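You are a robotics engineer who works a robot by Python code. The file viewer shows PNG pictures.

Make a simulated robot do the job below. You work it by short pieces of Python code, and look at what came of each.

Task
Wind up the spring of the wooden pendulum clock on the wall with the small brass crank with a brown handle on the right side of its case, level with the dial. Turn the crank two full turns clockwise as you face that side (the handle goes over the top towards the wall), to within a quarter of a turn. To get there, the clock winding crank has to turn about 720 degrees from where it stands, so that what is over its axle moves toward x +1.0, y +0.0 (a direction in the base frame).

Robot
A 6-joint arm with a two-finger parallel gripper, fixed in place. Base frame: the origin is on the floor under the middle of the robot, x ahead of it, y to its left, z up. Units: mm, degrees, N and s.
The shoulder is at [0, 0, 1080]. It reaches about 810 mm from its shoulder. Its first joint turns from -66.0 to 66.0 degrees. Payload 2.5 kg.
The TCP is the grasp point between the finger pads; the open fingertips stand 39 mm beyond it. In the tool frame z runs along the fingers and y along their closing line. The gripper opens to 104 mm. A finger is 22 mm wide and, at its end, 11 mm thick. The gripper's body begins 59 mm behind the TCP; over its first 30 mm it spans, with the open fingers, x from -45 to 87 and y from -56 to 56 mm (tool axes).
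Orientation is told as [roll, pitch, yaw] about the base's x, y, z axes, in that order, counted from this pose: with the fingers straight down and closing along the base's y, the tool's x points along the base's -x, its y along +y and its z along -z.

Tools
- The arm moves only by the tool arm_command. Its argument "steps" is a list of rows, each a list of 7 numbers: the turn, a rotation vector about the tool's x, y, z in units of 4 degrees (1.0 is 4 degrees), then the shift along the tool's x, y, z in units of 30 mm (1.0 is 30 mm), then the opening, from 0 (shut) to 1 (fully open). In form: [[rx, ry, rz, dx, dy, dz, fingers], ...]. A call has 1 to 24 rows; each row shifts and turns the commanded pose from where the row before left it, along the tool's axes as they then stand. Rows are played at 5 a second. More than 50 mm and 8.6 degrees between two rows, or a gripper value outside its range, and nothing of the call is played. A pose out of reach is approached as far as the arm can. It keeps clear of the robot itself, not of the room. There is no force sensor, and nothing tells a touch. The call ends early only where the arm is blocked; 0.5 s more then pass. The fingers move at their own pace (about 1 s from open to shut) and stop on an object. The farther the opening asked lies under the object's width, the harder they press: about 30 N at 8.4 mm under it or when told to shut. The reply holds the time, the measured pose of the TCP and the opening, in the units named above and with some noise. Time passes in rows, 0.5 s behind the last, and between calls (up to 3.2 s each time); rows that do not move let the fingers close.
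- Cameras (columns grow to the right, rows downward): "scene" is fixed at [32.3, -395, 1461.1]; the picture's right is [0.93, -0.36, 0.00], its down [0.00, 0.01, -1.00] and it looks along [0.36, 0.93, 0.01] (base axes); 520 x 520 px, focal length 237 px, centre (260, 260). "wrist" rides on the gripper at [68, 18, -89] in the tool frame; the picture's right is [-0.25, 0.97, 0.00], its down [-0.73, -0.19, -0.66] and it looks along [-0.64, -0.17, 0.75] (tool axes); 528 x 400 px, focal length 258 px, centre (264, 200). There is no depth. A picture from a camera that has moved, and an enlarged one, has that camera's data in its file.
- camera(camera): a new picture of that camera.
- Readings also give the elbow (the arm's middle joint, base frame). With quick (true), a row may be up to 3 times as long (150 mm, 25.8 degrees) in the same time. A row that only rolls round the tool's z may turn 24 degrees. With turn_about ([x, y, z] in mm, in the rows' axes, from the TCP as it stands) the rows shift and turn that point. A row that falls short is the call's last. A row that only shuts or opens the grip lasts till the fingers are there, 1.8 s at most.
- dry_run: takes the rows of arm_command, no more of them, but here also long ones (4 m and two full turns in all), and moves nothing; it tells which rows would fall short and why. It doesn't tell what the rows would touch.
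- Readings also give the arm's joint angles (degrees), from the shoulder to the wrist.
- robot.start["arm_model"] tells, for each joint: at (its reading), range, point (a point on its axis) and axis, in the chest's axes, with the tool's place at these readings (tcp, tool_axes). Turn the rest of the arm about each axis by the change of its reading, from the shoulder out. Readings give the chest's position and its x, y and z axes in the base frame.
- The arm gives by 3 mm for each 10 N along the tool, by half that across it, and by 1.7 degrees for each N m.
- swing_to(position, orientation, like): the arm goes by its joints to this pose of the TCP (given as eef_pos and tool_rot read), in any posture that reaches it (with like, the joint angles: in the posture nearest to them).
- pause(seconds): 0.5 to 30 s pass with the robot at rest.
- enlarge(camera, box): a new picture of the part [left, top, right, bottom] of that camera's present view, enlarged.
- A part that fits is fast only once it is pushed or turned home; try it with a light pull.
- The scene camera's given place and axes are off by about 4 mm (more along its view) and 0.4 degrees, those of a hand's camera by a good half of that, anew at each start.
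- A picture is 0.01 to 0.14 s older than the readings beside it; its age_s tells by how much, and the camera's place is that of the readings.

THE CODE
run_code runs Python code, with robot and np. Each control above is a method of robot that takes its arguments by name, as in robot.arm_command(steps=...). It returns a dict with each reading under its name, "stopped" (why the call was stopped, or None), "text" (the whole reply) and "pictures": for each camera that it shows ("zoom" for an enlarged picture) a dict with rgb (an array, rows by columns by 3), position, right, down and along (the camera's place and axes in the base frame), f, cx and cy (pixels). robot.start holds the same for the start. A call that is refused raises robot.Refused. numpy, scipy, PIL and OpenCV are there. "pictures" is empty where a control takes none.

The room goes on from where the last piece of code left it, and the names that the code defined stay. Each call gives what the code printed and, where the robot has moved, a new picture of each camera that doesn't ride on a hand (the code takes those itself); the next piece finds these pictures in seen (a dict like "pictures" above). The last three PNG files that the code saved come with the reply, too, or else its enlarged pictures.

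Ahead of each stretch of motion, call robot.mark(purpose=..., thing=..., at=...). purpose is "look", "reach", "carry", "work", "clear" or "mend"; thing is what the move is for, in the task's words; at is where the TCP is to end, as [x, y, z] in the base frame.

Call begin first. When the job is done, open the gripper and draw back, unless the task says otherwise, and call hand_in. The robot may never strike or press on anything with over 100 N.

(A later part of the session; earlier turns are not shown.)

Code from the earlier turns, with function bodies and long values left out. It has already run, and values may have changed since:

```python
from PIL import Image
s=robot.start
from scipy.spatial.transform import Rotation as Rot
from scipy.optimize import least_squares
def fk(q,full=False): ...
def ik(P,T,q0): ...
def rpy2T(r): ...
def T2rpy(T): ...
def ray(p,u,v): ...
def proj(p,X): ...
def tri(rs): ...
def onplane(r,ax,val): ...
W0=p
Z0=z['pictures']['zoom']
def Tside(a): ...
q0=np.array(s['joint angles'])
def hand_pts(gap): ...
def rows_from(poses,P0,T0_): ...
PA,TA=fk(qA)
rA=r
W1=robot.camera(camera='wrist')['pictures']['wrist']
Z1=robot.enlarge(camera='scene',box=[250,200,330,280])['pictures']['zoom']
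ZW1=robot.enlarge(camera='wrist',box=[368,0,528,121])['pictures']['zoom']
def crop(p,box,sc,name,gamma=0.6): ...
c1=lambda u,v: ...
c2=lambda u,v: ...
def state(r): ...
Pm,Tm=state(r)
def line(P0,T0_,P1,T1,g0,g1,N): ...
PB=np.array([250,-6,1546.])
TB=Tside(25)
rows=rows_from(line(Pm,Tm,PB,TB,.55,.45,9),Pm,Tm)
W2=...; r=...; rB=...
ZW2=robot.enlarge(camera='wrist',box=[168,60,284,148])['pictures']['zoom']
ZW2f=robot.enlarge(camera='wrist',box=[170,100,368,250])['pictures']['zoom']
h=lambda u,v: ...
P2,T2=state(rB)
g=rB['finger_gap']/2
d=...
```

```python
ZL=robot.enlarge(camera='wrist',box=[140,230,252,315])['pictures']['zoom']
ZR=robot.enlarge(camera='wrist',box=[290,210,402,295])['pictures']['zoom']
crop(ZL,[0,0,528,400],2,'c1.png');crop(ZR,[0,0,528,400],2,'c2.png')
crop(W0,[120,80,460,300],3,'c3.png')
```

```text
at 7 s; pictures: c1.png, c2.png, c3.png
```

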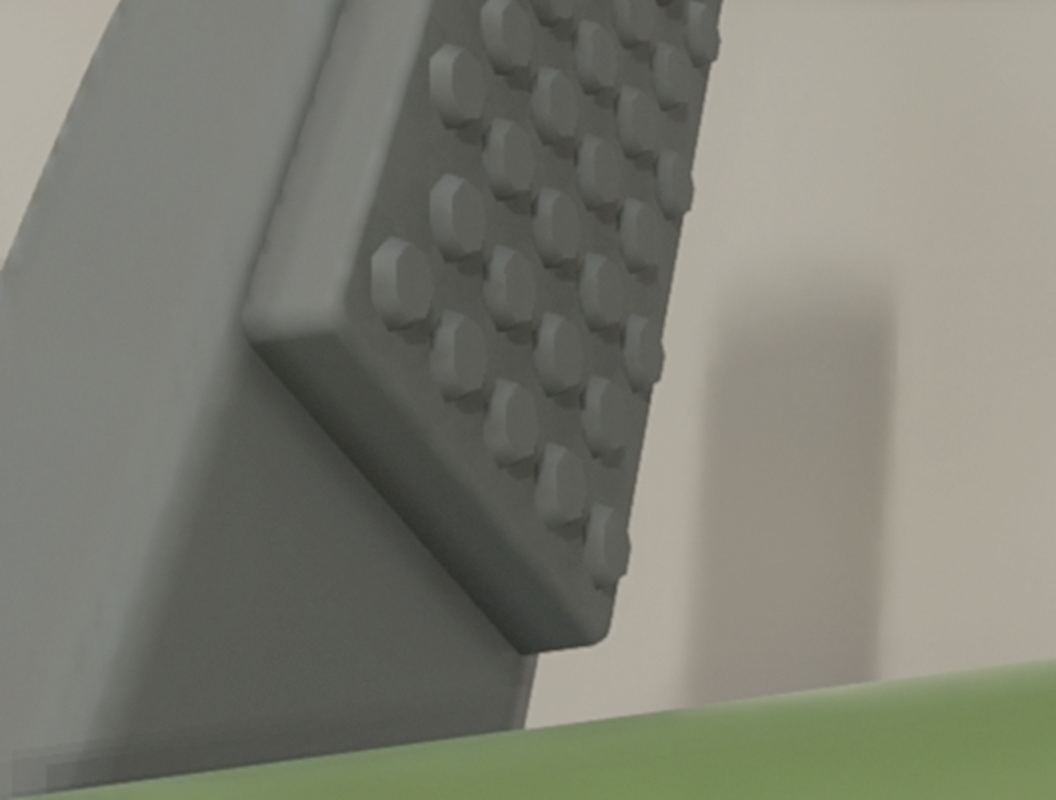

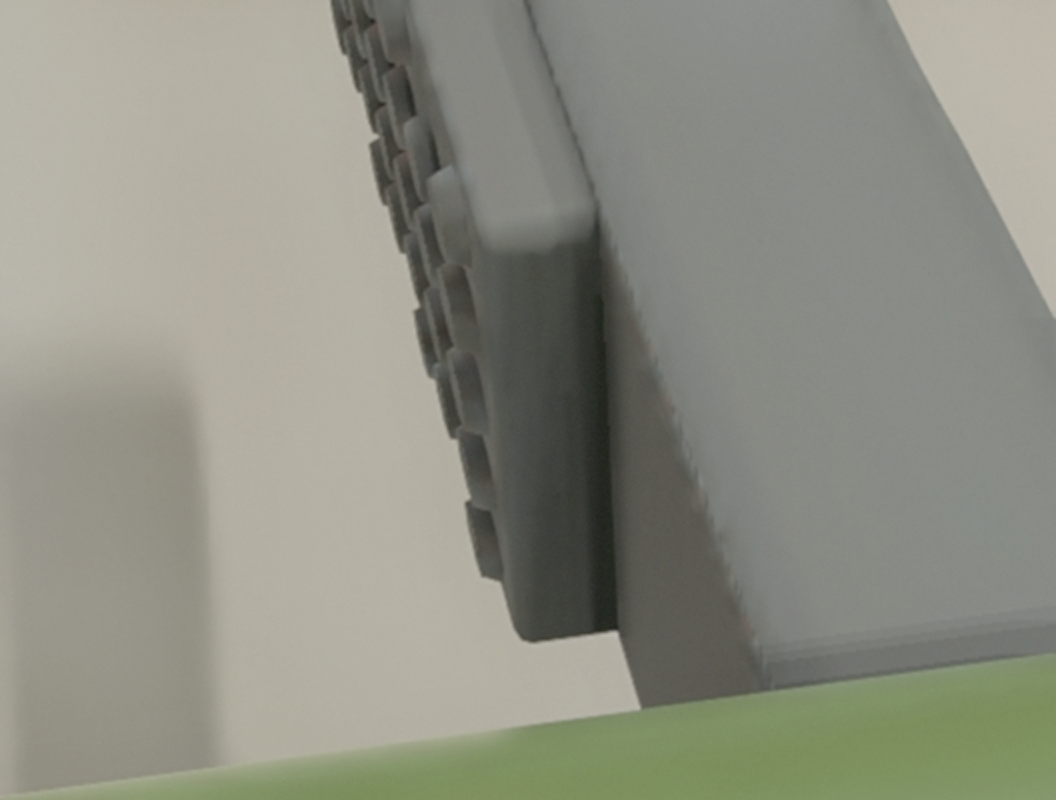

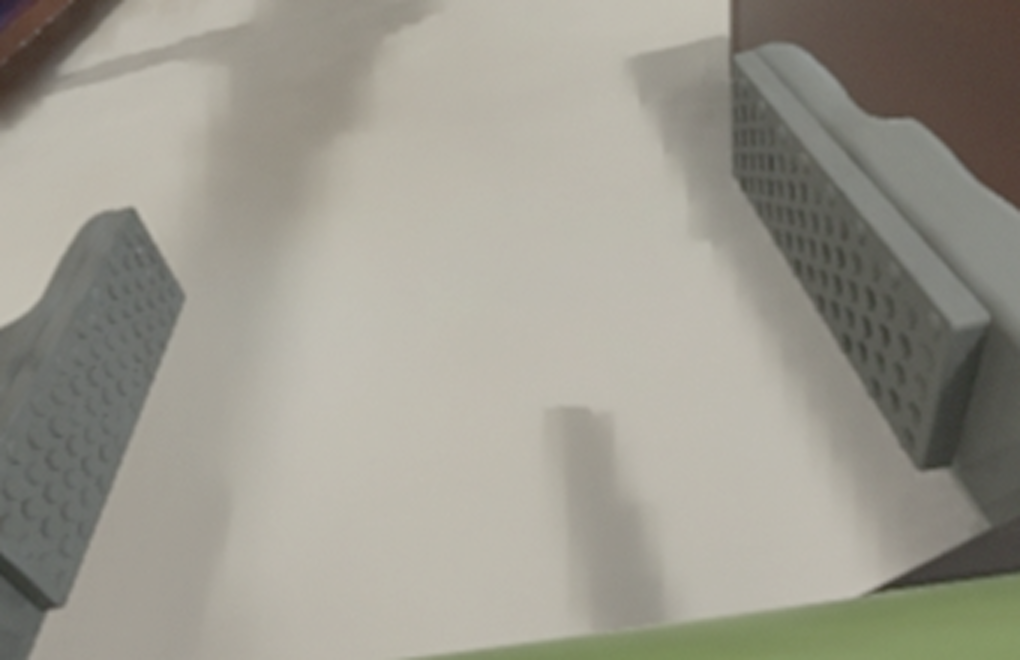

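```python
def cam_in_tool(pp,rr):
    P,T=state(rr); return T.T@(pp['position']-P),T.T@np.c_[pp['right'],pp['down'],pp['along']]
for pp,rr in((W0,s),(W1,rA),(W2,rB)): print(cam_in_tool(pp,rr)[0],cam_in_tool(pp,rr)[1].T.ravel()*100)
ct=np.mean([cam_in_tool(pp,rr)[0] for pp,rr in((W0,s),(W1,rA),(W2,rB))],0)
cR=Rot.from_matrix([cam_in_tool(pp,rr)[1] for pp,rr in((W0,s),(W1,rA),(W2,rB))]).mean().as_matrix()
def nrm(pp,u,v): return np.array([(u-pp['cx'])/pp['f'],(v-pp['cy'])/pp['f']])
c0=lambda u,v:(120+u/3,80+v/3)
obs=[(46.7,-1,1,1,nrm(ZW2f,*h(218,246))),(46.7,-1,-1,1,nrm(ZW2f,*h(297,428))),(46.7,1,1,1,nrm(ZW2f,*h(730,120))),
(46.7,-1,1,0,nrm(ZL,*h(340,325))),(46.7,-1,-1,0,nrm(ZL,*h(607,642))),(46.7,1,1,0,nrm(ZR,*h(483,248))),(46.7,1,-1,0,nrm(ZR,*h(522,642))),
(104,-1,1,1,nrm(W0,*c0(133,207))),(104,-1,-1,1,nrm(W0,*c0(186,297))),(104,-1,-1,0,nrm(W0,*c0(62,606))),(104,1,1,1,nrm(W0,*c0(735,56))),(104,1,-1,1,nrm(W0,*c0(735,178))),(104,1,1,0,nrm(W0,*c0(953,328))),(104,1,-1,0,nrm(W0,*c0(922,469)))]
def f(x):
    t=ct+x[:3];R=Rot.from_rotvec(np.radians(x[3:6])).as_matrix()@cR;w,zt,zb,yo,yo2=x[6:]
    o=[]
    for g,sy,sx,tip,n in obs:
        X=np.array([sx*w,sy*(g/2+(yo if tip else yo2)),zt if tip else zb]);c=R.T@(X-t);o+=list((c[:2]/c[2]-n)*258/0.5)
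    return np.r_[o,x[:3]/2.5,x[3:6]/.25,(zt-38.5)/1.5]
sol=least_squares(f,[0,0,0,0,0,0,11,39,-20,1,1]);print(sol.x,sol.fun)
print(np.sqrt(np.diag(np.linalg.inv(sol.jac.T@sol.jac))))
```

```text
[ 69.07  19.08 -88.77] [-25.46  96.71   0.16 -72.88 -19.08 -65.75 -63.56 -16.87  75.34]
[ 68.23  18.08 -88.25] [-25.22  96.76  -0.03 -73.09 -19.07 -65.52 -63.41 -16.51  75.55]
[ 68.74  17.75 -88.52] [-24.95  96.84   0.01 -73.21 -18.85 -65.46 -63.38 -16.34  75.6 ]
[  4.33   3.78  -2.9   -0.24  -0.77   2.08  10.78  39.54 -37.56   4.66   4.29] [ -2.84  -3.29  -3.24 -12.55  -0.27 -10.88   1.52 -16.    -0.89 -21.3   -5.45 -24.06  -1.41 -29.28   1.02  16.1    1.37  11.1    1.73  32.42  -5.14   5.38
  -1.81  -2.39   4.75  29.56   6.49  25.2    1.73   1.51  -1.16  -0.95  -3.09   8.31   0.7 ]
[0.37 0.27 1.4  0.08 0.17 0.11 0.09 1.3  1.32 0.23 0.18]
at 7 s; pictures: none, as the robot has not moved
```

```python
def f(x):
    t=ct+x[:3];R=Rot.from_rotvec(np.radians(x[3:6])).as_matrix()@cR;w,zt,zb,yo,yo2,dz=x[6:]
    o=[]
    for g,sy,sx,tip,n in obs:
        X=np.array([sx*w,sy*(g/2+(yo if tip else yo2)),(zt if tip else zb)+(dz if g<60 else 0)]);c=R.T@(X-t);o+=list((c[:2]/c[2]-n)*258/0.5)
    return np.r_[o,x[:3]/2.5,x[3:6]/.25,(zt-38.5)/1.0]
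sol=least_squares(f,[0,0,0,0,0,0,11,39,-20,1,1,0]);print(sol.x,sol.fun)
print(np.sqrt(np.diag(np.linalg.inv(sol.jac.T@sol.jac))))
crop(W1,[120,80,460,300],3,'c3.png')
```

```text
[ -3.17  -1.23   3.37  -0.19  -0.25   0.02  10.41  37.96 -29.95   0.4    0.42 -10.64] [ 0.12  1.38  0.   -0.82  0.96  1.92 -0.54 -1.53 -0.22  0.21 -0.07 -0.38 -0.17  0.71 -0.03 -0.21 -0.2  -0.02  0.88  0.4  -0.68  0.81 -0.4  -2.93  1.15 -0.83
 -0.95  1.52 -1.27 -0.49  1.35 -0.76 -1.    0.1  -0.54]
[0.35 0.24 1.08 0.08 0.18 0.1  0.08 0.93 0.99 0.19 0.16 0.14]
at 7 s; pictures: c3.png
```

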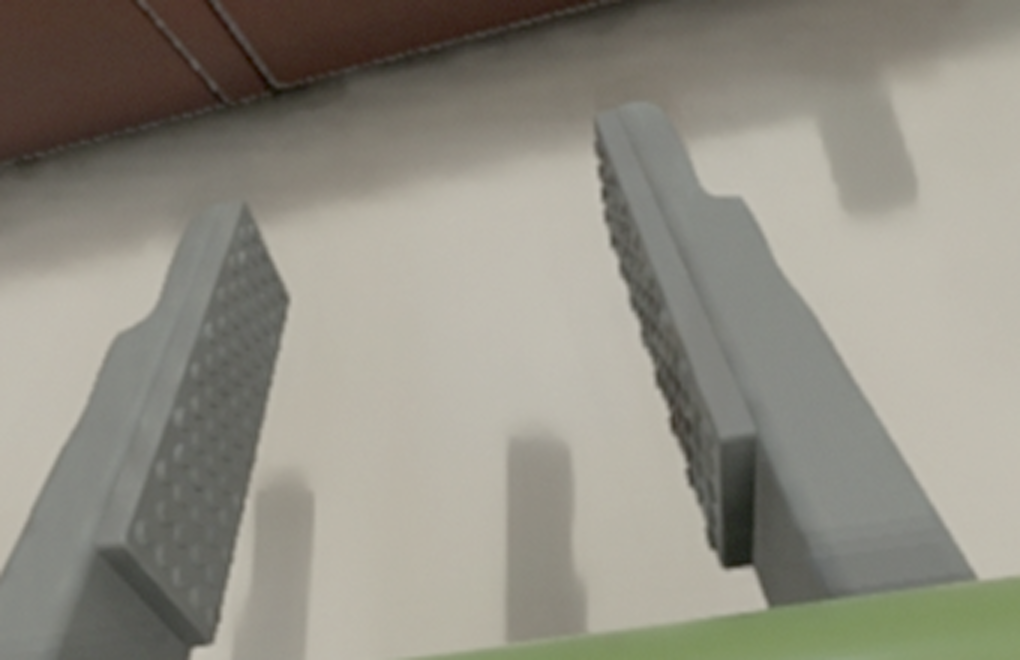

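```python
obs+=[(57.2,-1,1,1,nrm(W1,*c0(245,203))),(57.2,-1,-1,1,nrm(W1,*c0(290,298))),(57.2,-1,1,0,nrm(W1,*c0(130,548))),(57.2,-1,-1,0,nrm(W1,*c0(213,644))),(57.2,1,1,1,nrm(W1,*c0(596,120))),(57.2,1,1,0,nrm(W1,*c0(722,441))),(57.2,1,-1,0,nrm(W1,*c0(724,567)))]
def f(x):
    t=ct+x[:3];R=Rot.from_rotvec(np.radians(x[3:6])).as_matrix()@cR;w,zt,zb,yo,dz,dz2=x[6:]
    o=[]
    for g,sy,sx,tip,n in obs:
        X=np.array([sx*w,sy*(g/2+yo),(zt if tip else zb)+(dz if g<50 else dz2 if g<60 else 0)]);c=R.T@(X-t);o+=list((c[:2]/c[2]-n)*258/0.5)
    return np.r_[o,x[:3]/2.5,x[3:6]/.25,(zt-38.5)/1.0]
sol=least_squares(f,[0,0,0,0,0,0,11,39,-20,1,0,0]);print(sol.x,np.abs(sol.fun).max())
ct2=ct+sol.x[:3];cR2=Rot.from_rotvec(np.radians(sol.x[3:6])).as_matrix()@cR
def fix(pp,P,T):
    o=dict(pp);o['position']=P+T@ct2;R=T@cR2;o['right'],o['down'],o['along']=R.T;return o
def best(rr):
    P,T=state(rr);P2,T2=fk(rr['joint angles']);return (P+P2)/2,Rot.from_matrix([T,T2]).mean().as_matrix()
for rr in (s,rA,rB): print(state(rr)[0],fk(rr['joint angles'])[0],T2rpy(state(rr)[1]),T2rpy(fk(rr['joint angles'])[1]))
A1=fix(ZW1,*best(rA));A2=fix(ZW2,*best(rB));B1=fix(W1,*best(rA));B2=fix(W2,*best(rB))
E,e=tri([ray(A1,*h(868,193)),ray(A2,*h(773,617))]);print('end',E,e)
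C,e=tri([ray(A1,*h(115,134)),ray(A2,*h(194,496))]);print('corner',C,e)
SB,e=tri([ray(B1,*c0(277,87)),ray(B2,*h(205,347))]);print('seam',SB,e)
for n,uv in dict(BL=(108,378),BR=(194,496),TL=(772,185)).items(): print(n,onplane(ray(A2,*h(*uv)),1,C[1]))
for n,uv in dict(l=(661,625),r=(886,610),t=(775,543),b=(772,692)).items(): print(n,onplane(ray(A2,*h(*uv)),1,E[1]))
for n,uv in dict(l=(117,232),t=(205,172),r=(317,255),m=(270,190),m2=(145,187)).items(): print('boss',n,onplane(ray(A2,*h(*uv)),1,SB[1]))
print('scene miss',proj(Z1,E),c1(437,172),proj(Z1,C),c1(325,768))
```

```text
[ -2.95  -1.37   3.2   -0.29  -0.28   0.04  10.27  37.99 -30.01   0.51 -10.61  -8.66] 3.550515438482395
[ 242.   -21.1 1283.4] [ 241.83  -20.18 1282.43] [0.1 0.  0.1] [0.05 0.05 0.07]
[ 248.4  -15.8 1414.4] [ 249.61  -14.56 1415.07] [ 90.    0.1 -35.2] [ 89.99  -0.02 -35.12]
[ 250.7   -4.1 1546.3] [ 250.98   -4.27 1546.73] [ 89.8   0.2 -25.2] [ 89.98   0.08 -25.04]
end [ 274.17   48.3  1540.56] [np.float64(0.0005524793115636506), np.float64(0.0005524793115483755)]
corner [ 280.99   79.11 1495.73] [np.float64(0.05986503565691243), np.float64(0.0598650356569508)]
seam [ 346.15   99.81 1362.98] [np.float64(0.017913190831458054), np.float64(0.017913190831516497)]
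BL [ 268.59   79.11 1495.67]
BR [ 281.07   79.11 1495.7 ]
TL [ 268.14   79.11 1545.19]
l [ 272.31   48.3  1533.52]
r [ 276.17   48.3  1547.68]
t [ 267.59   48.3  1542.52]
b [ 281.46   48.3  1538.45]
boss l [ 273.54   99.81 1493.09]
boss t [ 270.77   99.81 1501.93]
boss r [ 280.47   99.81 1506.41]
boss m [ 273.78   99.81 1505.73]
boss m2 [ 270.55   99.81 1497.11]
scene miss [276.04 164.82] (289.25, 153.0) [250.64 308.79] (261.25, 302.0)
at 7 s; pictures: none, as the robot has not moved
```

```python
Pm,Tm=best(rB)
PG=np.array([268.6,45.5,1540.6]);TG=Tside(25)
rows=rows_from(line(Pm,Tm,PG,TG,.45,.32,7),Pm,Tm)
robot.mark(purpose='reach',thing='clock winding crank handle',at=PG.tolist())
r=robot.arm_command(steps=rows);print(r['text'],r['stopped']);rC=r
print(best(r)[0],fk(r['joint angles'])[0])
W3=robot.camera(camera='wrist')['pictures']['wrist']
ZW3=robot.enlarge(camera='wrist',box=[140,50,364,220])['pictures']['zoom']
crop(ZW3,[0,0,528,400],2,'c1.png',.7);crop(W3,[0,0,528,400],1,'c2.png',.7)
A3=fix(ZW3,*best(rC));print(proj(A3,E)*2,proj(A3,C)*2)
```

```text
t: 8.7
eef_pos: [267.7, 45.9, 1541.5]
tool_rot: [90.1, -0.4, -25.0]
finger_gap: 33.3
joint angles: [38.5, -6.1, 0.0, 73.2, 49.4, 128.4, -23.0]
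elbow: [-7.0, 6.4, 1410.6]
joints allow a turn about the tool's z of: [190.0, -150.0]
chest position: [0.6, -0.5, 1080.5]
chest axes: [[1.0, 0.0, 0.0], [0.0, 1.0, 0.0], [0.0, 0.0, 1.0]] None
[ 267.92   45.84 1541.71] [ 268.14   45.78 1541.91]
[581.61 656.42] [193.32 521.36]
at 9 s; pictures: scene, c1.png, c2.png
```

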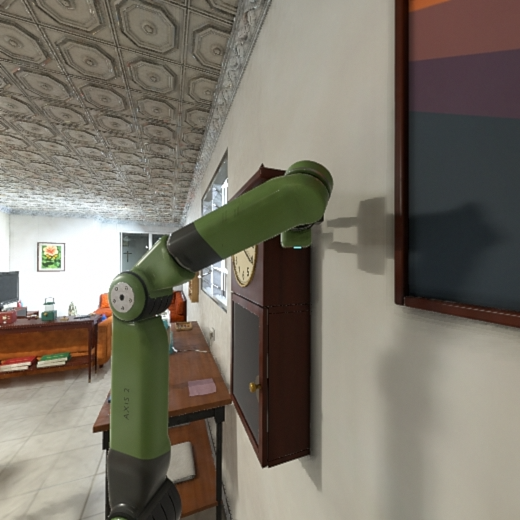

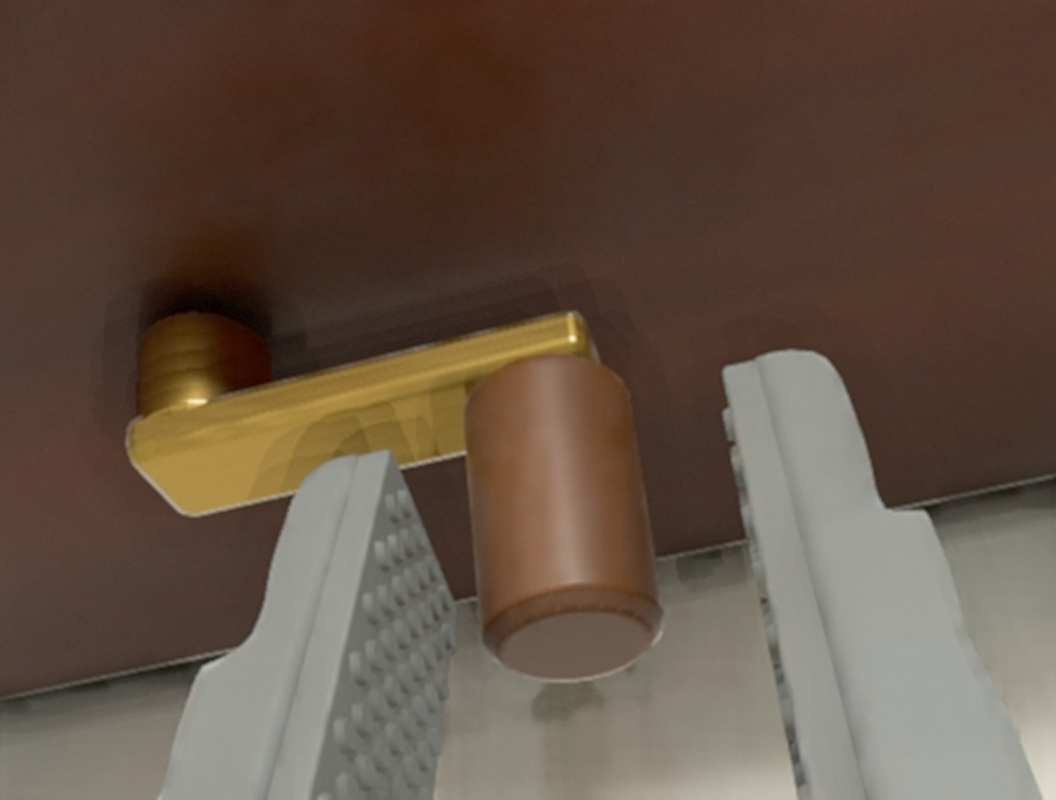

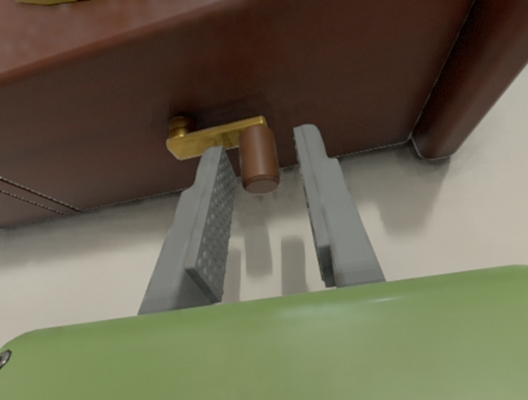

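```python
E3,e=tri([ray(A1,*h(868,193)),ray(A2,*h(773,617)),ray(A3,*h(573,644))]);print(E3,e)
C3,e=tri([ray(A1,*h(115,134)),ray(A2,*h(194,496)),ray(A3,*h(188,517))]);print(C3,e)
Pm,Tm=best(rC)
Eh=onplane(ray(A3,*h(573,644)),0,E3[0]);print(Eh,Tm.T@(Eh-Pm))
dz=Eh[2]-Pm[2];print(dz)
d=Tm.T@np.array([0.4,0.8,dz])/30
robot.mark(purpose='reach',thing='clock winding crank handle',at=(Pm+[0.4,0.8,dz]).tolist())
r=robot.arm_command(steps=[[0,0,0,*map(float,d),0.22],[0,0,0,0,0,0,0.0]]);print(r['text'],r['stopped']);rD=r
print(best(r)[0],fk(r['joint angles'])[0])
ZW4=robot.enlarge(camera='wrist',box=[140,50,364,220])['pictures']['zoom']
crop(ZW4,[0,0,528,400],2,'c1.png',.7)
```

```text
[ 274.01   48.73 1540.35] [np.float64(0.4994242730573985), np.float64(0.4652500856173054), np.float64(0.9464760804072113)]
[ 280.71   79.14 1495.61] [np.float64(0.16440255660032085), np.float64(0.3310866174686229), np.float64(0.4871944052957933)]
[ 274.01   49.71 1539.9 ] [-3.87 -1.84  6.07]
-1.8055943629785816
t: 9.4
eef_pos: [269.7, 45.7, 1539.6]
tool_rot: [90.2, -0.4, -24.9]
finger_gap: 17.9
joint angles: [38.3, -6.3, 0.0, 73.9, 49.6, 128.1, -23.3]
elbow: [-6.7, 6.9, 1412.3]
joints allow a turn about the tool's z of: [190.0, -140.0]
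chest position: [0.6, -0.5, 1080.5]
chest axes: [[1.0, 0.0, 0.0], [0.0, 1.0, 0.0], [0.0, 0.0, 1.0]] None
[ 269.1    46.09 1540.06] [ 268.5    46.49 1540.51]
at 9 s; pictures: scene, c1.png
```

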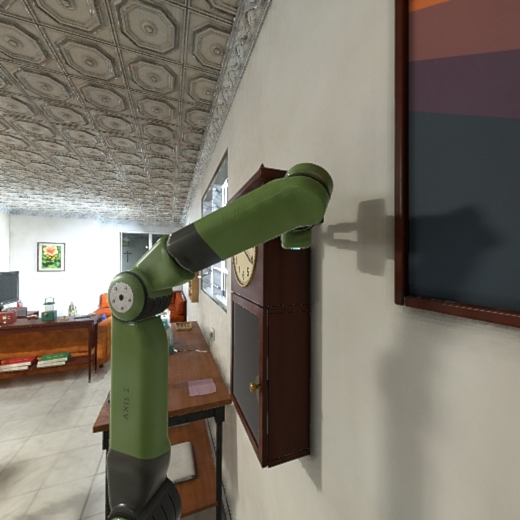

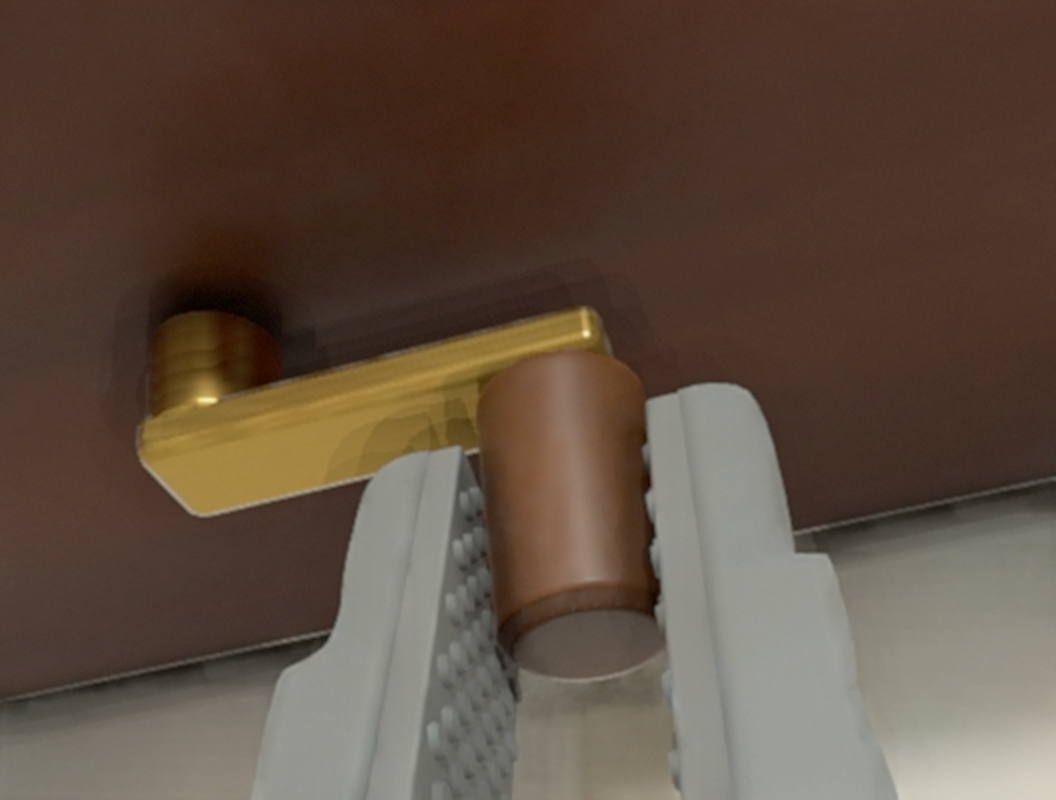

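```python
R_=39.8
P0g=np.array([268.7,46.3,1540.2]);Tg=Tside(25)
def circ(th): t=np.radians(th);return P0g+R_*np.array([np.sin(t),0,np.cos(t)-1])
def arc(ths):
    return [[0,0,0,*map(float,Tg.T@(circ(b)-circ(a))/30),0.0] for a,b in zip(ths[:-1],ths[1:])]
print(robot.dry_run(steps=arc(np.arange(0,361,15)))['text'])
def report(r,th):
    P,T=best(r);print('th',th,'pos',P,'err',P-circ(th),'rot',r['tool_rot'],'gap',r['finger_gap'],r['stopped'])
ths=[0,6,16,28,40,52,64,76,88,100,111,120]
robot.mark(purpose='work',thing='clock winding crank',at=circ(120).tolist())
r=robot.arm_command(steps=arc(ths));report(r,120)
ZW5=robot.enlarge(camera='wrist',box=[140,50,364,220])['pictures']['zoom']
crop(ZW5,[0,0,528,400],2,'c1.png',.7)
```

```text
every row is in reach
th 120 pos [ 304.99   46.24 1480.23] err [ 1.83 -0.06 -0.27] rot [90.2, -0.2, -25.0] gap 17.8 None
at 12 s; pictures: scene, c1.png
```

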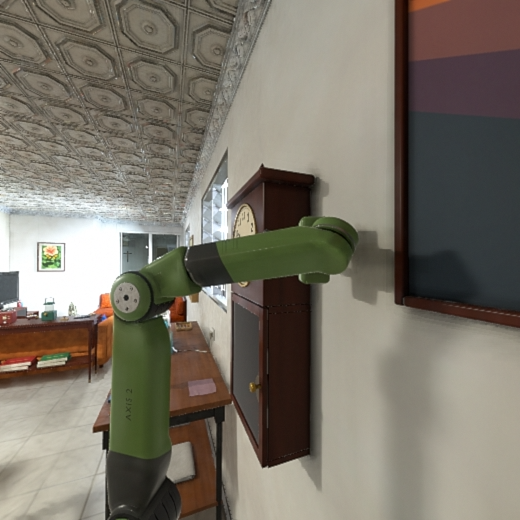

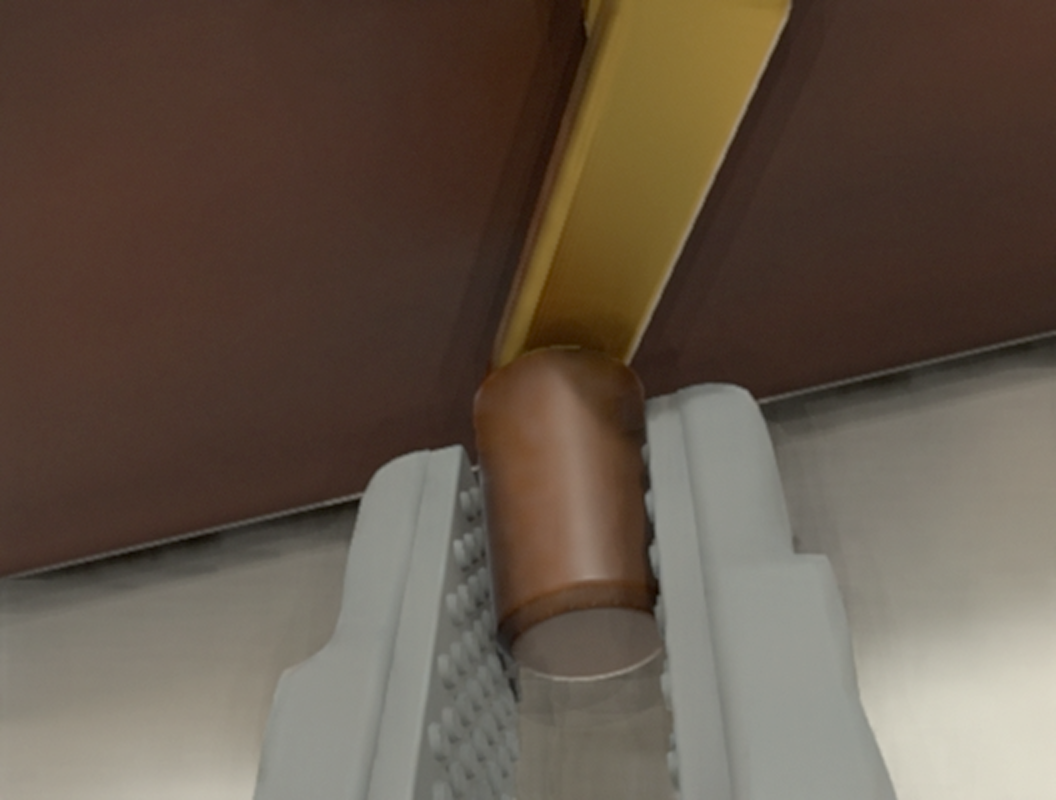

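```python
def ramp(a,b,n):
    w=np.ones(n);w[0]=w[-1]=.55
    return np.r_[a,a+(b-a)*np.cumsum(w)/w.sum()]
robot.mark(purpose='work',thing='clock winding crank',at=circ(420).tolist())
r=robot.arm_command(steps=arc(ramp(120,420,24)));report(r,420)
ZW6=robot.enlarge(camera='wrist',box=[140,50,364,220])['pictures']['zoom']
crop(ZW6,[0,0,528,400],2,'c1.png',.7)
```

```text
th 420 pos [ 295.79   46.1  1538.75] err [-7.38 -0.2  18.45] rot [91.5, -0.4, -24.5] gap 18.0 stopped in row 24: the arm was blocked; the commanded pose is now the measured one
at 17 s; pictures: scene, c1.png
```

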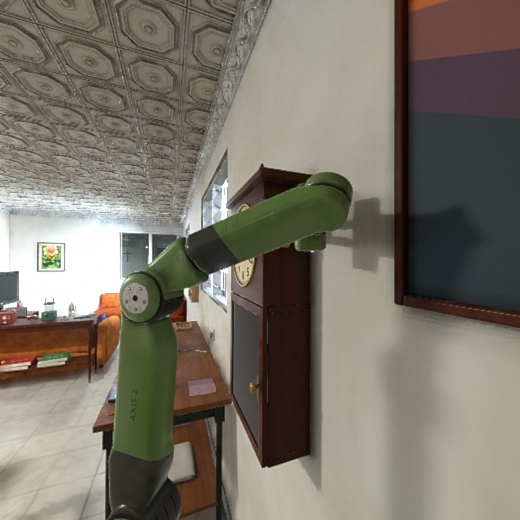

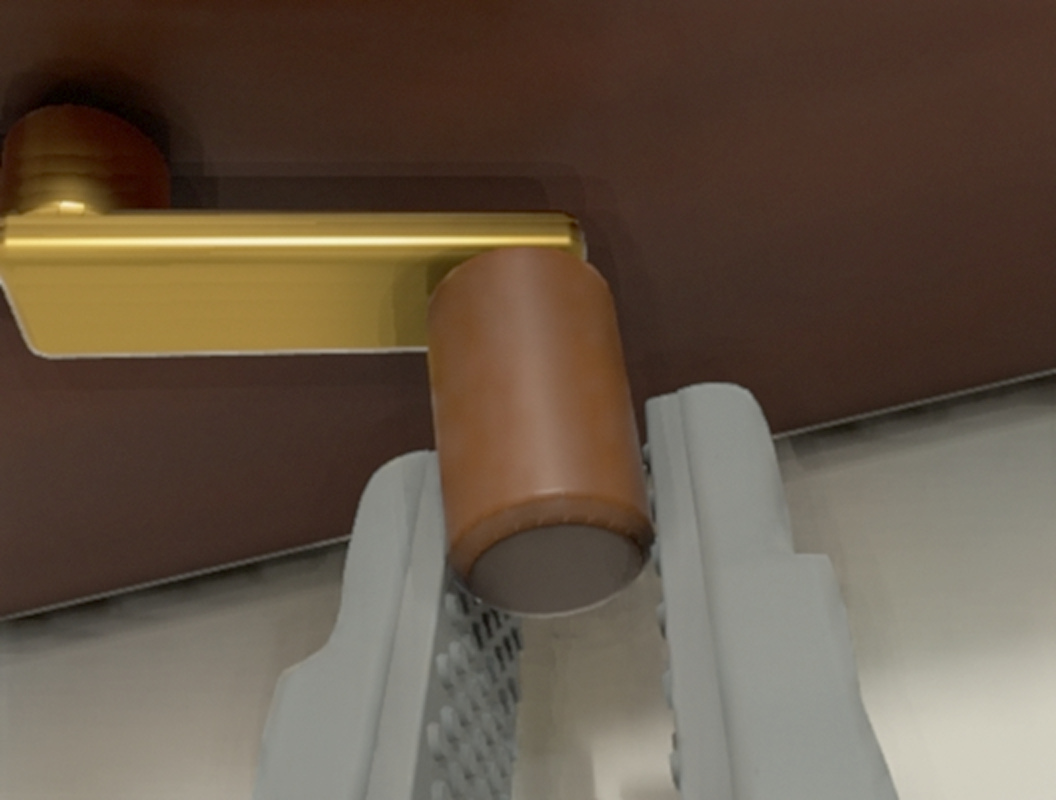

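```python
print(r['text']);rF=r
A6=fix(ZW6,*best(rF));Pm,Tm=best(rF)
AX=np.array([274.2,0,1500.5])
Eh=onplane(ray(A6,*h(555,568)),1,48.8);print('end',Eh,'tool',Tm.T@(Eh-Pm),'ang',np.degrees(np.arctan2(Eh[0]-AX[0],Eh[2]-AX[2])),'r',np.hypot(Eh[0]-AX[0],Eh[2]-AX[2]))
a=onplane(ray(A6,*h(45,357)),1,79);b=onplane(ray(A6,*h(425,350)),1,79);print(a,b,np.degrees(np.arctan2(b[0]-a[0],b[2]-a[2])))
W6=robot.camera(camera='wrist')['pictures']['wrist'];crop(W6,[0,0,528,400],2,'c1.png',.7)
Z6=robot.enlarge(camera='scene',box=[220,150,400,330])['pictures']['zoom'];crop(Z6,[0,0,520,520],2,'c2.png',.8)
```

```text
t: 17.2
eef_pos: [295.8, 45.8, 1539.0]
tool_rot: [91.5, -0.4, -24.5]
finger_gap: 18.0
joint angles: [34.4, -2.8, 0.0, 71.9, 52.6, 122.4, -21.5]
elbow: [9.4, -4.6, 1412.4]
joints allow a turn about the tool's z of: [190.0, -150.0]
chest position: [0.9, -0.5, 1080.5]
chest axes: [[1.0, 0.0, -0.0003], [0.0, 1.0, 0.0], [0.0003, 0.0, 1.0]]
stopped in row 24: the arm was blocked; the commanded pose is now the measured one
end [ 285.83   48.8  1539.  ] tool [10.18  0.38 -1.67] ang 16.80218560095873 r 40.220028066918324
[ 278.41   79.   1495.23] [ 289.85   79.   1528.56] 18.94448707486099
at 17 s; pictures: c1.png, c2.png
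```

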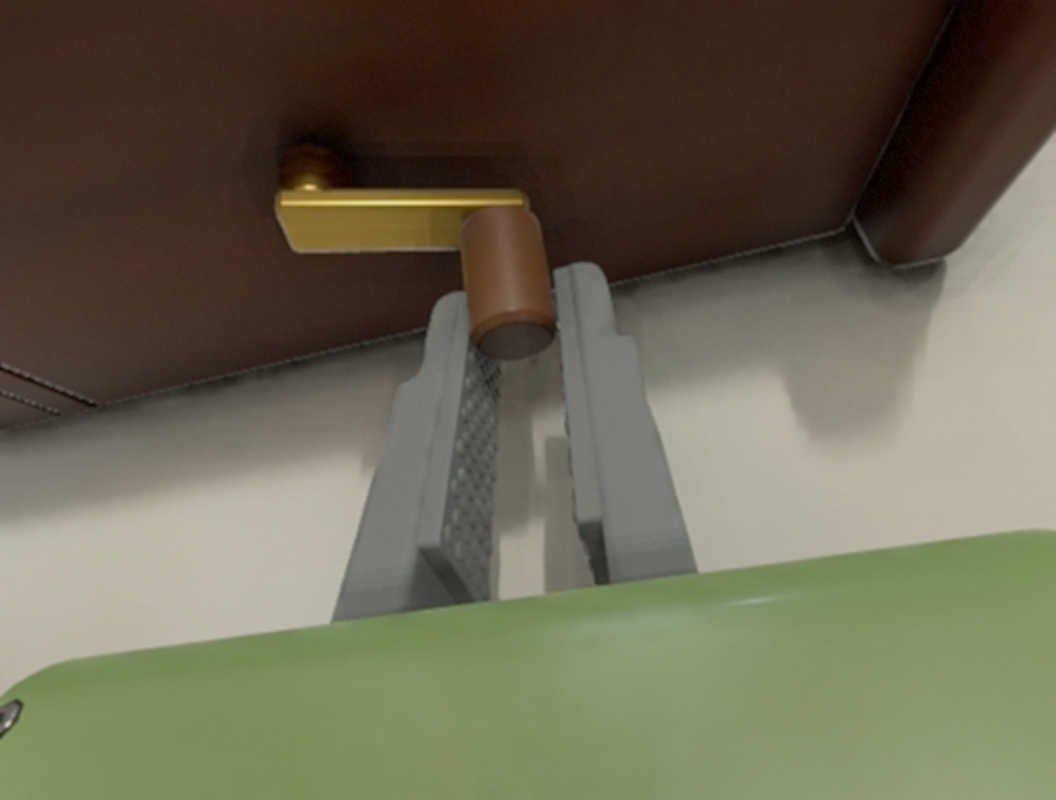

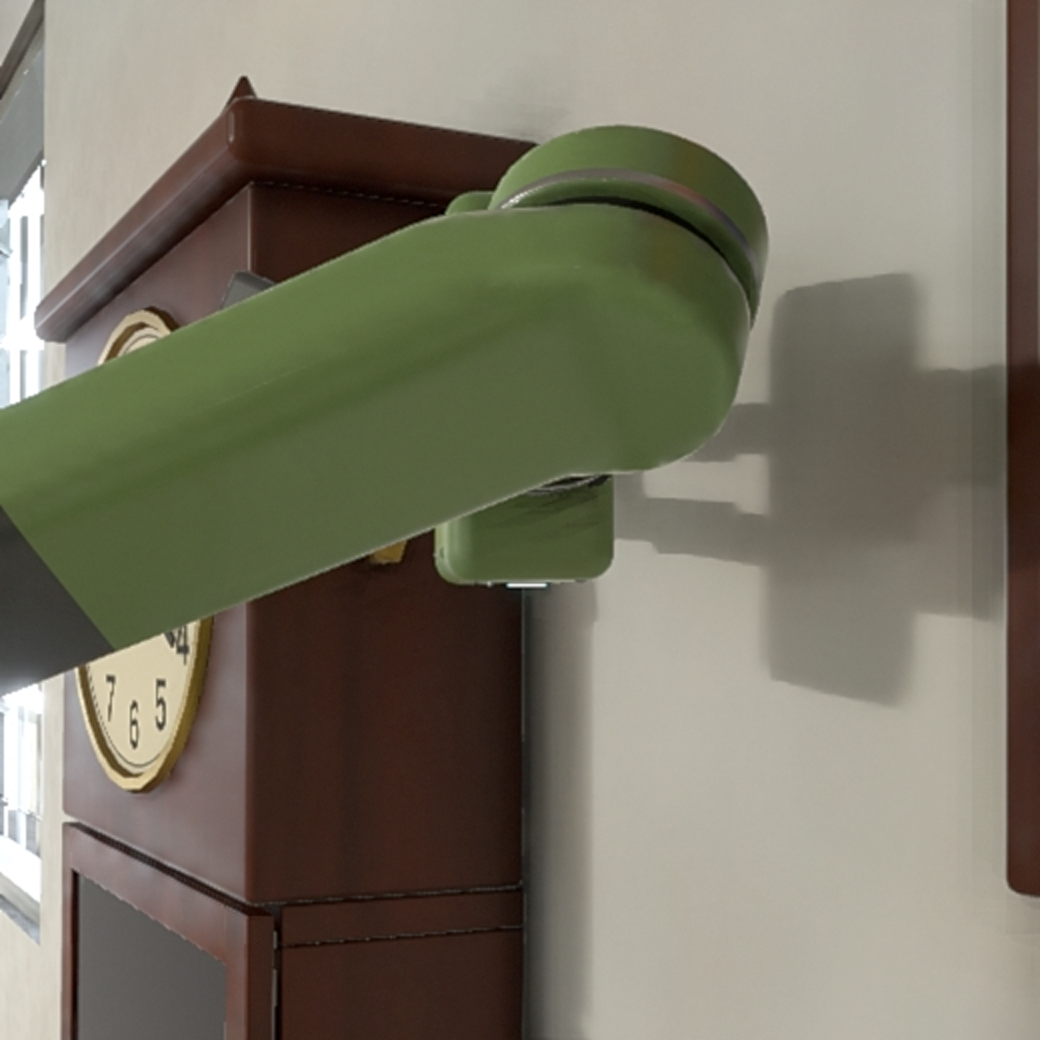

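```python
P0g=np.array([269.6,49.0,1540.3]);R_=40.0
Pt=circ(17.5)
poses=[(Pm,Tm,0.26)]+line(Pm,Tm,Pt,Tg,.26,.26,3)
robot.mark(purpose='mend',thing='clock winding crank handle',at=Pt.tolist())
r=robot.arm_command(steps=rows_from(poses,Pm,Tm));report(r,17.5);rG=r;print(r['text'])
ZW7=robot.enlarge(camera='wrist',box=[130,50,354,220])['pictures']['zoom']
crop(ZW7,[0,0,528,400],2,'c1.png',.7)
```

```text
th 17.5 pos [ 278.62   49.07 1537.55] err [-3.01  0.07 -0.89] rot [89.6, 0.3, -24.7] gap 26.9 None
t: 18.7
eef_pos: [278.5, 49.0, 1536.9]
tool_rot: [89.6, 0.3, -24.7]
finger_gap: 26.9
joint angles: [36.2, -5.0, 0.0, 72.7, 49.8, 125.8, -21.4]
elbow: [-0.6, 1.8, 1410.3]
joints allow a turn about the tool's z of: [190.0, -150.0]
chest position: [0.6, -0.5, 1080.5]
chest axes: [[1.0, 0.0, 0.0], [0.0, 1.0, 0.0], [0.0, 0.0, 1.0]]
at 19 s; pictures: scene, c1.png
```

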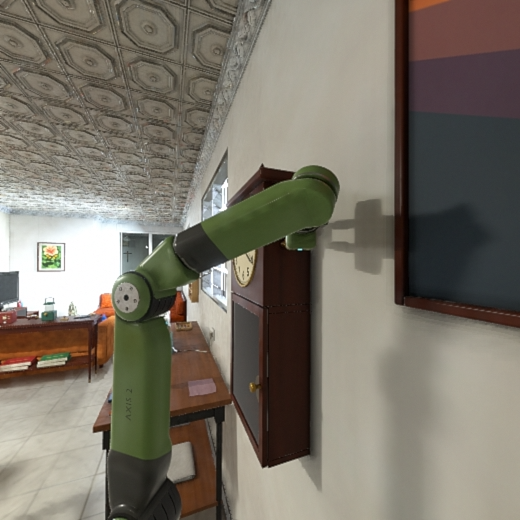

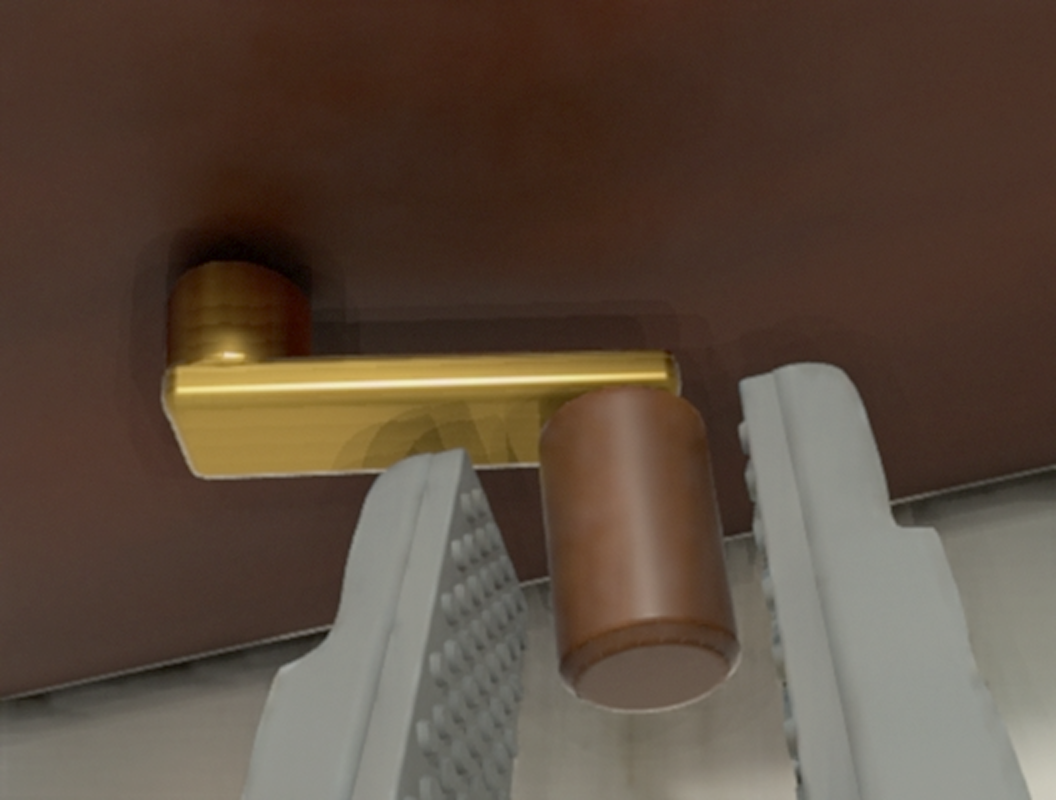

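```python
A7=fix(ZW7,*best(rG));Pm,Tm=best(rG)
Eh=onplane(ray(A7,*h(651,676)),1,48.8);print('end',Eh,'tool',Tm.T@(Eh-Pm),'ang',np.degrees(np.arctan2(Eh[0]-AX[0],Eh[2]-AX[2])),'r',np.hypot(Eh[0]-AX[0],Eh[2]-AX[2]))
a=onplane(ray(A7,*h(205,478)),1,79);b=onplane(ray(A7,*h(538,465)),1,79);print(a,b,np.degrees(np.arctan2(b[0]-a[0],b[2]-a[2])))
A4=fix(ZW4,*best(rD));a=onplane(ray(A4,*h(205,516)),1,79);b=onplane(ray(A4,*h(365,482)),1,79);print('start',a,b,np.degrees(np.arctan2(b[0]-a[0],b[2]-a[2])))
a=onplane(ray(A2,*h(205,495)),1,79);b=onplane(ray(A2,*h(610,384)),1,79);print('start',a,b,np.degrees(np.arctan2(b[0]-a[0],b[2]-a[2])))
for pp,uv,y in((A4,(587,644),48.8),(A4,(196,516),79),(A7,(200,478),79)): print(onplane(ray(pp,*h(*uv)),1,y))
```

```text
end [ 284.33   48.8  1538.28] tool [-5.3   0.77  2.13] ang 15.009886540691225 r 39.11816373014695
[ 278.01   79.   1494.66] [ 289.05   79.   1528.04] 18.29759932137718
start [ 281.07   79.   1496.26] [ 281.64   79.   1515.63] 1.6957500545296267
start [ 281.16   79.   1496.57] [ 281.04   79.   1529.12] -0.20942650785436862
[ 273.53   48.8  1539.88]
[ 280.69   79.   1495.34]
[ 277.82   79.   1494.19]
at 19 s; pictures: none, as the robot has not moved
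```

```python
P0g=np.array([268.6,49.0,1540.2]);R_=40.0
Pt=circ(17)
rows=rows_from([(Pt,Tg,0.19)],Pm,Tm)+[[0,0,0,0,0,0,0.0]]
robot.mark(purpose='mend',thing='clock winding crank handle',at=Pt.tolist())
r=robot.arm_command(steps=rows);report(r,17);rH=r
ZW8=robot.enlarge(camera='wrist',box=[130,50,354,220])['pictures']['zoom']
crop(ZW8,[0,0,528,400],2,'c1.png',.7)
robot.mark(purpose='work',thing='clock winding crank',at=circ(37).tolist())
r=robot.arm_command(steps=arc([17,21,26,32,37]));report(r,37);rI=r;print(r['text'])
ZW9=robot.enlarge(camera='wrist',box=[130,50,354,220])['pictures']['zoom']
crop(ZW9,[0,0,528,400],2,'c2.png',.7)
```

```text
th 17 pos [ 280.26   48.68 1538.24] err [-0.04 -0.32 -0.21] rot [90.2, 0.5, -25.0] gap 18.0 None
th 37 pos [ 290.55   48.87 1534.23] err [-2.12 -0.13  2.09] rot [90.2, 0.4, -24.8] gap 18.0 None
t: 20.6
eef_pos: [290.1, 48.8, 1533.9]
tool_rot: [90.2, 0.4, -24.8]
finger_gap: 18.0
joint angles: [34.6, -3.9, 0.0, 72.9, 51.1, 122.9, -21.0]
elbow: [2.8, -4.5, 1410.1]
joints allow a turn about the tool's z of: [190.0, -150.0]
chest position: [0.5, -0.6, 1080.5]
chest axes: [[1.0, 0.0, 0.0001], [0.0, 1.0, 0.0001], [-0.0001, -0.0001, 1.0]]
at 21 s; pictures: scene, c1.png, c2.png
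```

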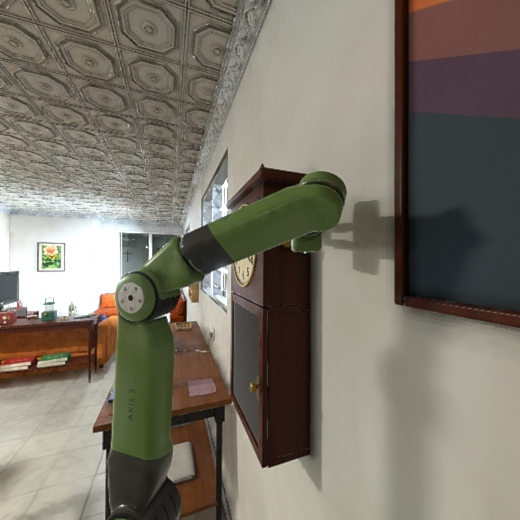

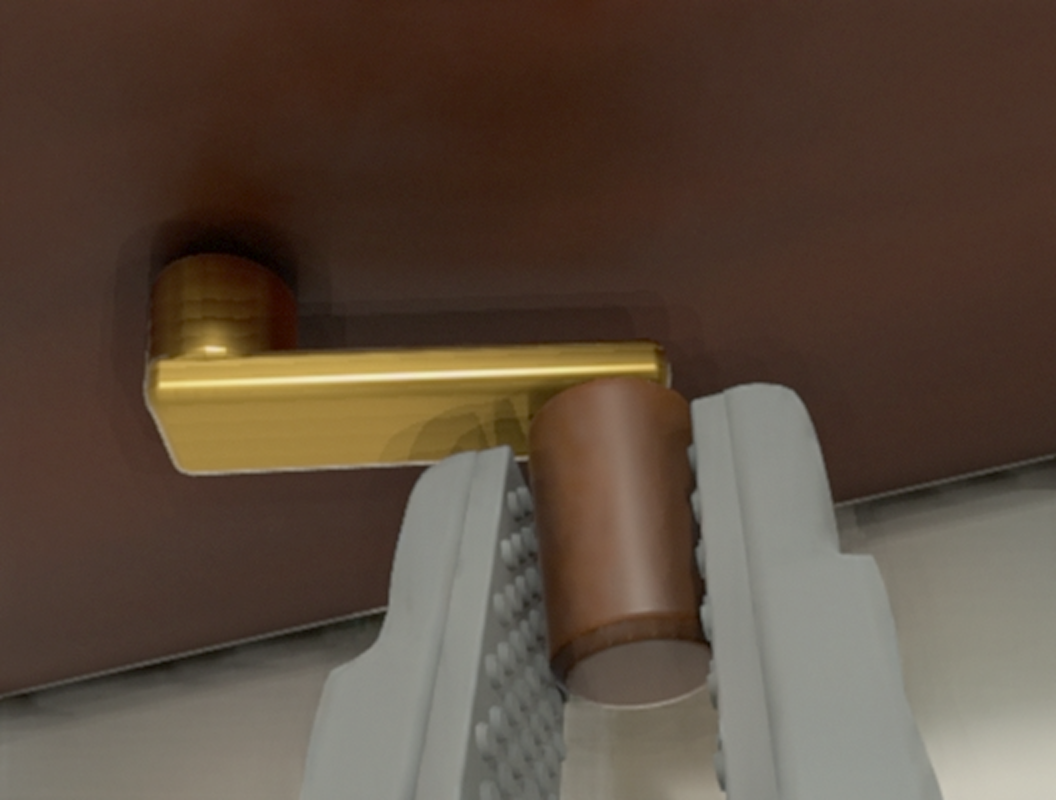

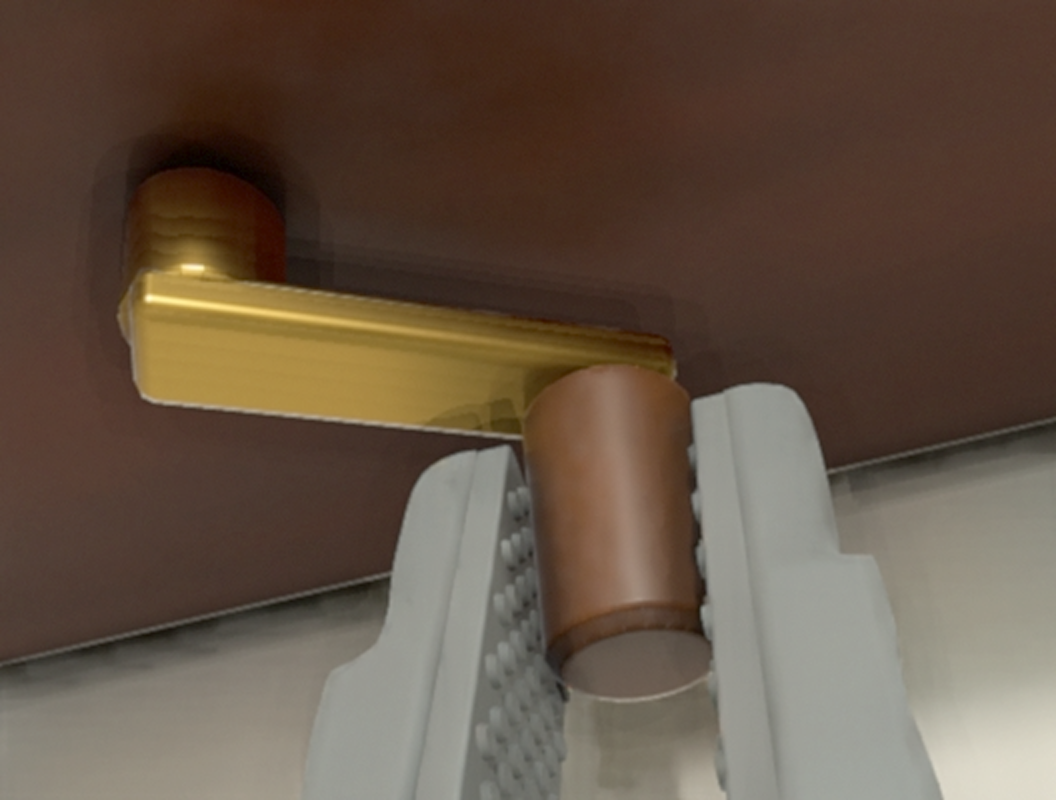

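```python
ZW10=robot.enlarge(camera='wrist',box=[130,50,354,220])['pictures']['zoom']
crop(ZW10,[0,0,528,400],2,'c2.png',.7)
OFF=np.array([-5.7,0,0]);G0=P0g-OFF
def pose(th,psi):
    t=np.radians(th);Ry=Rot.from_rotvec([0,np.radians(psi),0]).as_matrix()
    G=G0+R_*np.array([np.sin(t),0,np.cos(t)-1])
    return G+Ry@OFF,Ry@Tg
def hp():
    pts=[]
    for sy in(-1,1):
        for x in(-11,11): pts.append([x,sy*20,23])
        for x in(-45,87):
            for z_ in(-59,-89): pts.append([x,sy*56,z_])
    return np.array(pts,float)
q=np.array(rI['joint angles'])
for th,psi in [(37,0),(60,0),(90,0),(110,8),(130,20),(150,32),(165,42),(180,50),(180,25),(180,0),(180,-25),(180,-50),(200,-45),(225,-30),(250,-15),(270,0),(290,15),(315,30),(340,45),(360,50),(365,55)]:
    P,T=pose(th,psi);q,e=ik(P,T,q);H=hp()@T.T+P
    print(th,psi,P,q,round(e,1),'maxx %.0f maxy %.0f'%(H[:,0].max(),H[:,1].max()),'wrist',fk(q,True)[2][5])
```

```text
37 0 [ 292.67   49.   1532.15] [ 34.39  -3.92   0.    73.34  50.97 122.51 -21.51] 0.0 maxx 312 maxy 74 wrist [ 204.56 -139.97 1532.15]
60 0 [ 303.24   49.   1520.2 ] [ 33.06  -3.36   0.    75.54  51.13 120.77 -23.36] 0.0 maxx 323 maxy 74 wrist [ 215.13 -139.97 1520.2 ]
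90 0 [ 308.6   49.  1500.2] [ 32.42  -3.93   0.    80.67  50.76 120.08 -27.57] 0.0 maxx 328 maxy 74 wrist [ 220.48 -139.97 1500.2 ]
110 8 [ 306.24   49.   1487.31] [ 32.6   -4.19   0.    81.07  46.49 121.84 -21.92] 0.0 maxx 330 maxy 74 wrist [ 218.98 -139.97 1499.58]
130 20 [ 299.59   49.   1476.44] [ 32.86  -4.08   0.    79.38  39.76 125.91 -12.68] 0.0 maxx 334 maxy 74 wrist [ 216.78 -139.97 1506.58]
150 32 [ 289.47   49.   1468.58] [ 33.11  -3.78   0.    77.1   32.29 131.93  -4.59] 0.0 maxx 333 maxy 74 wrist [ 214.74 -139.97 1515.27]
165 42 [ 280.42   49.   1465.38] [ 33.08  -3.06   0.    74.28  25.51 138.37   1.35] 0.0 maxx 330 maxy 74 wrist [ 214.93 -139.97 1524.34]
180 50 [ 270.64   49.   1464.57] [ 33.2   -2.55   0.    71.93  19.12 145.21   4.66] 0.0 maxx 324 maxy 74 wrist [ 214.   -139.97 1532.07]
180 25 [ 269.13   49.   1462.61] [ 36.49  -8.37   0.    85.04  33.47 133.51 -15.3 ] 0.0 maxx 307 maxy 74 wrist [ 189.27 -139.97 1499.85]
180 0 [ 268.6   49.  1460.2] [ 37.81 -11.36   0.    96.37  44.83 128.91 -41.17] 0.0 maxx 288 maxy 74 wrist [ 180.48 -139.97 1460.2 ]
180 -25 [ 269.13   49.   1457.79] [ 36.5  -10.94   0.   104.44  52.09 130.98 -71.62] 0.0 maxx 307 maxy 74 wrist [ 189.27 -139.97 1420.55]
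180 -50 [ 270.64   49.   1455.83] [  33.2    -7.28    0.    107.93   52.54  139.98 -106.26] 0.0 maxx 324 maxy 74 wrist [ 214.   -139.97 1388.33]
200 -45 [ 256.59   49.   1458.58] [ 35.78 -10.21   0.   108.93  51.05 140.62 -99.98] 0.0 maxx 307 maxy 74 wrist [ 194.28 -139.97 1396.27]
225 -30 [ 241.08   49.   1469.07] [ 40.36 -14.23   0.   106.23  49.01 138.94 -78.84] 0.0 maxx 283 maxy 74 wrist [ 164.77 -139.97 1425.01]
250 -15 [ 231.21   49.   1485.04] [ 43.79 -15.72   0.    99.46  45.34 139.32 -58.31] 0.0 maxx 261 maxy 74 wrist [ 146.09 -139.97 1462.24]
270 0 [ 228.6   49.  1500.2] [ 44.91 -14.56   0.    90.21  40.67 140.68 -39.23] 0.0 maxx 248 maxy 74 wrist [ 140.48 -139.97 1500.2 ]
290 15 [ 231.21   49.   1515.36] [ 43.79 -11.1    0.    78.61  35.34 143.04 -20.9 ] 0.0 maxx 261 maxy 74 wrist [ 146.09 -139.97 1538.16]
315 30 [ 241.08   49.   1531.33] [ 40.36  -4.77   0.    63.44  30.01 146.2   -1.99] 0.0 maxx 283 maxy 74 wrist [ 164.77 -139.97 1575.39]
340 45 [ 256.59   49.   1541.82] [ 35.78   4.38   0.    44.96  23.89 152.15  15.99] 0.0 maxx 307 maxy 74 wrist [ 194.28 -139.97 1604.13]
360 50 [ 270.64   49.   1544.57] [ 33.2   10.33   0.    34.15  23.21 153.25  24.91] 0.0 maxx 324 maxy 74 wrist [ 214.   -139.97 1612.07]
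365 55 [ 274.52   49.   1544.72] [ 32.01  15.06   0.    24.78  21.11 157.37  31.05] 0.0 maxx 329 maxy 74 wrist [ 223.98 -139.97 1616.9 ]
at 21 s; pictures: c2.png
```

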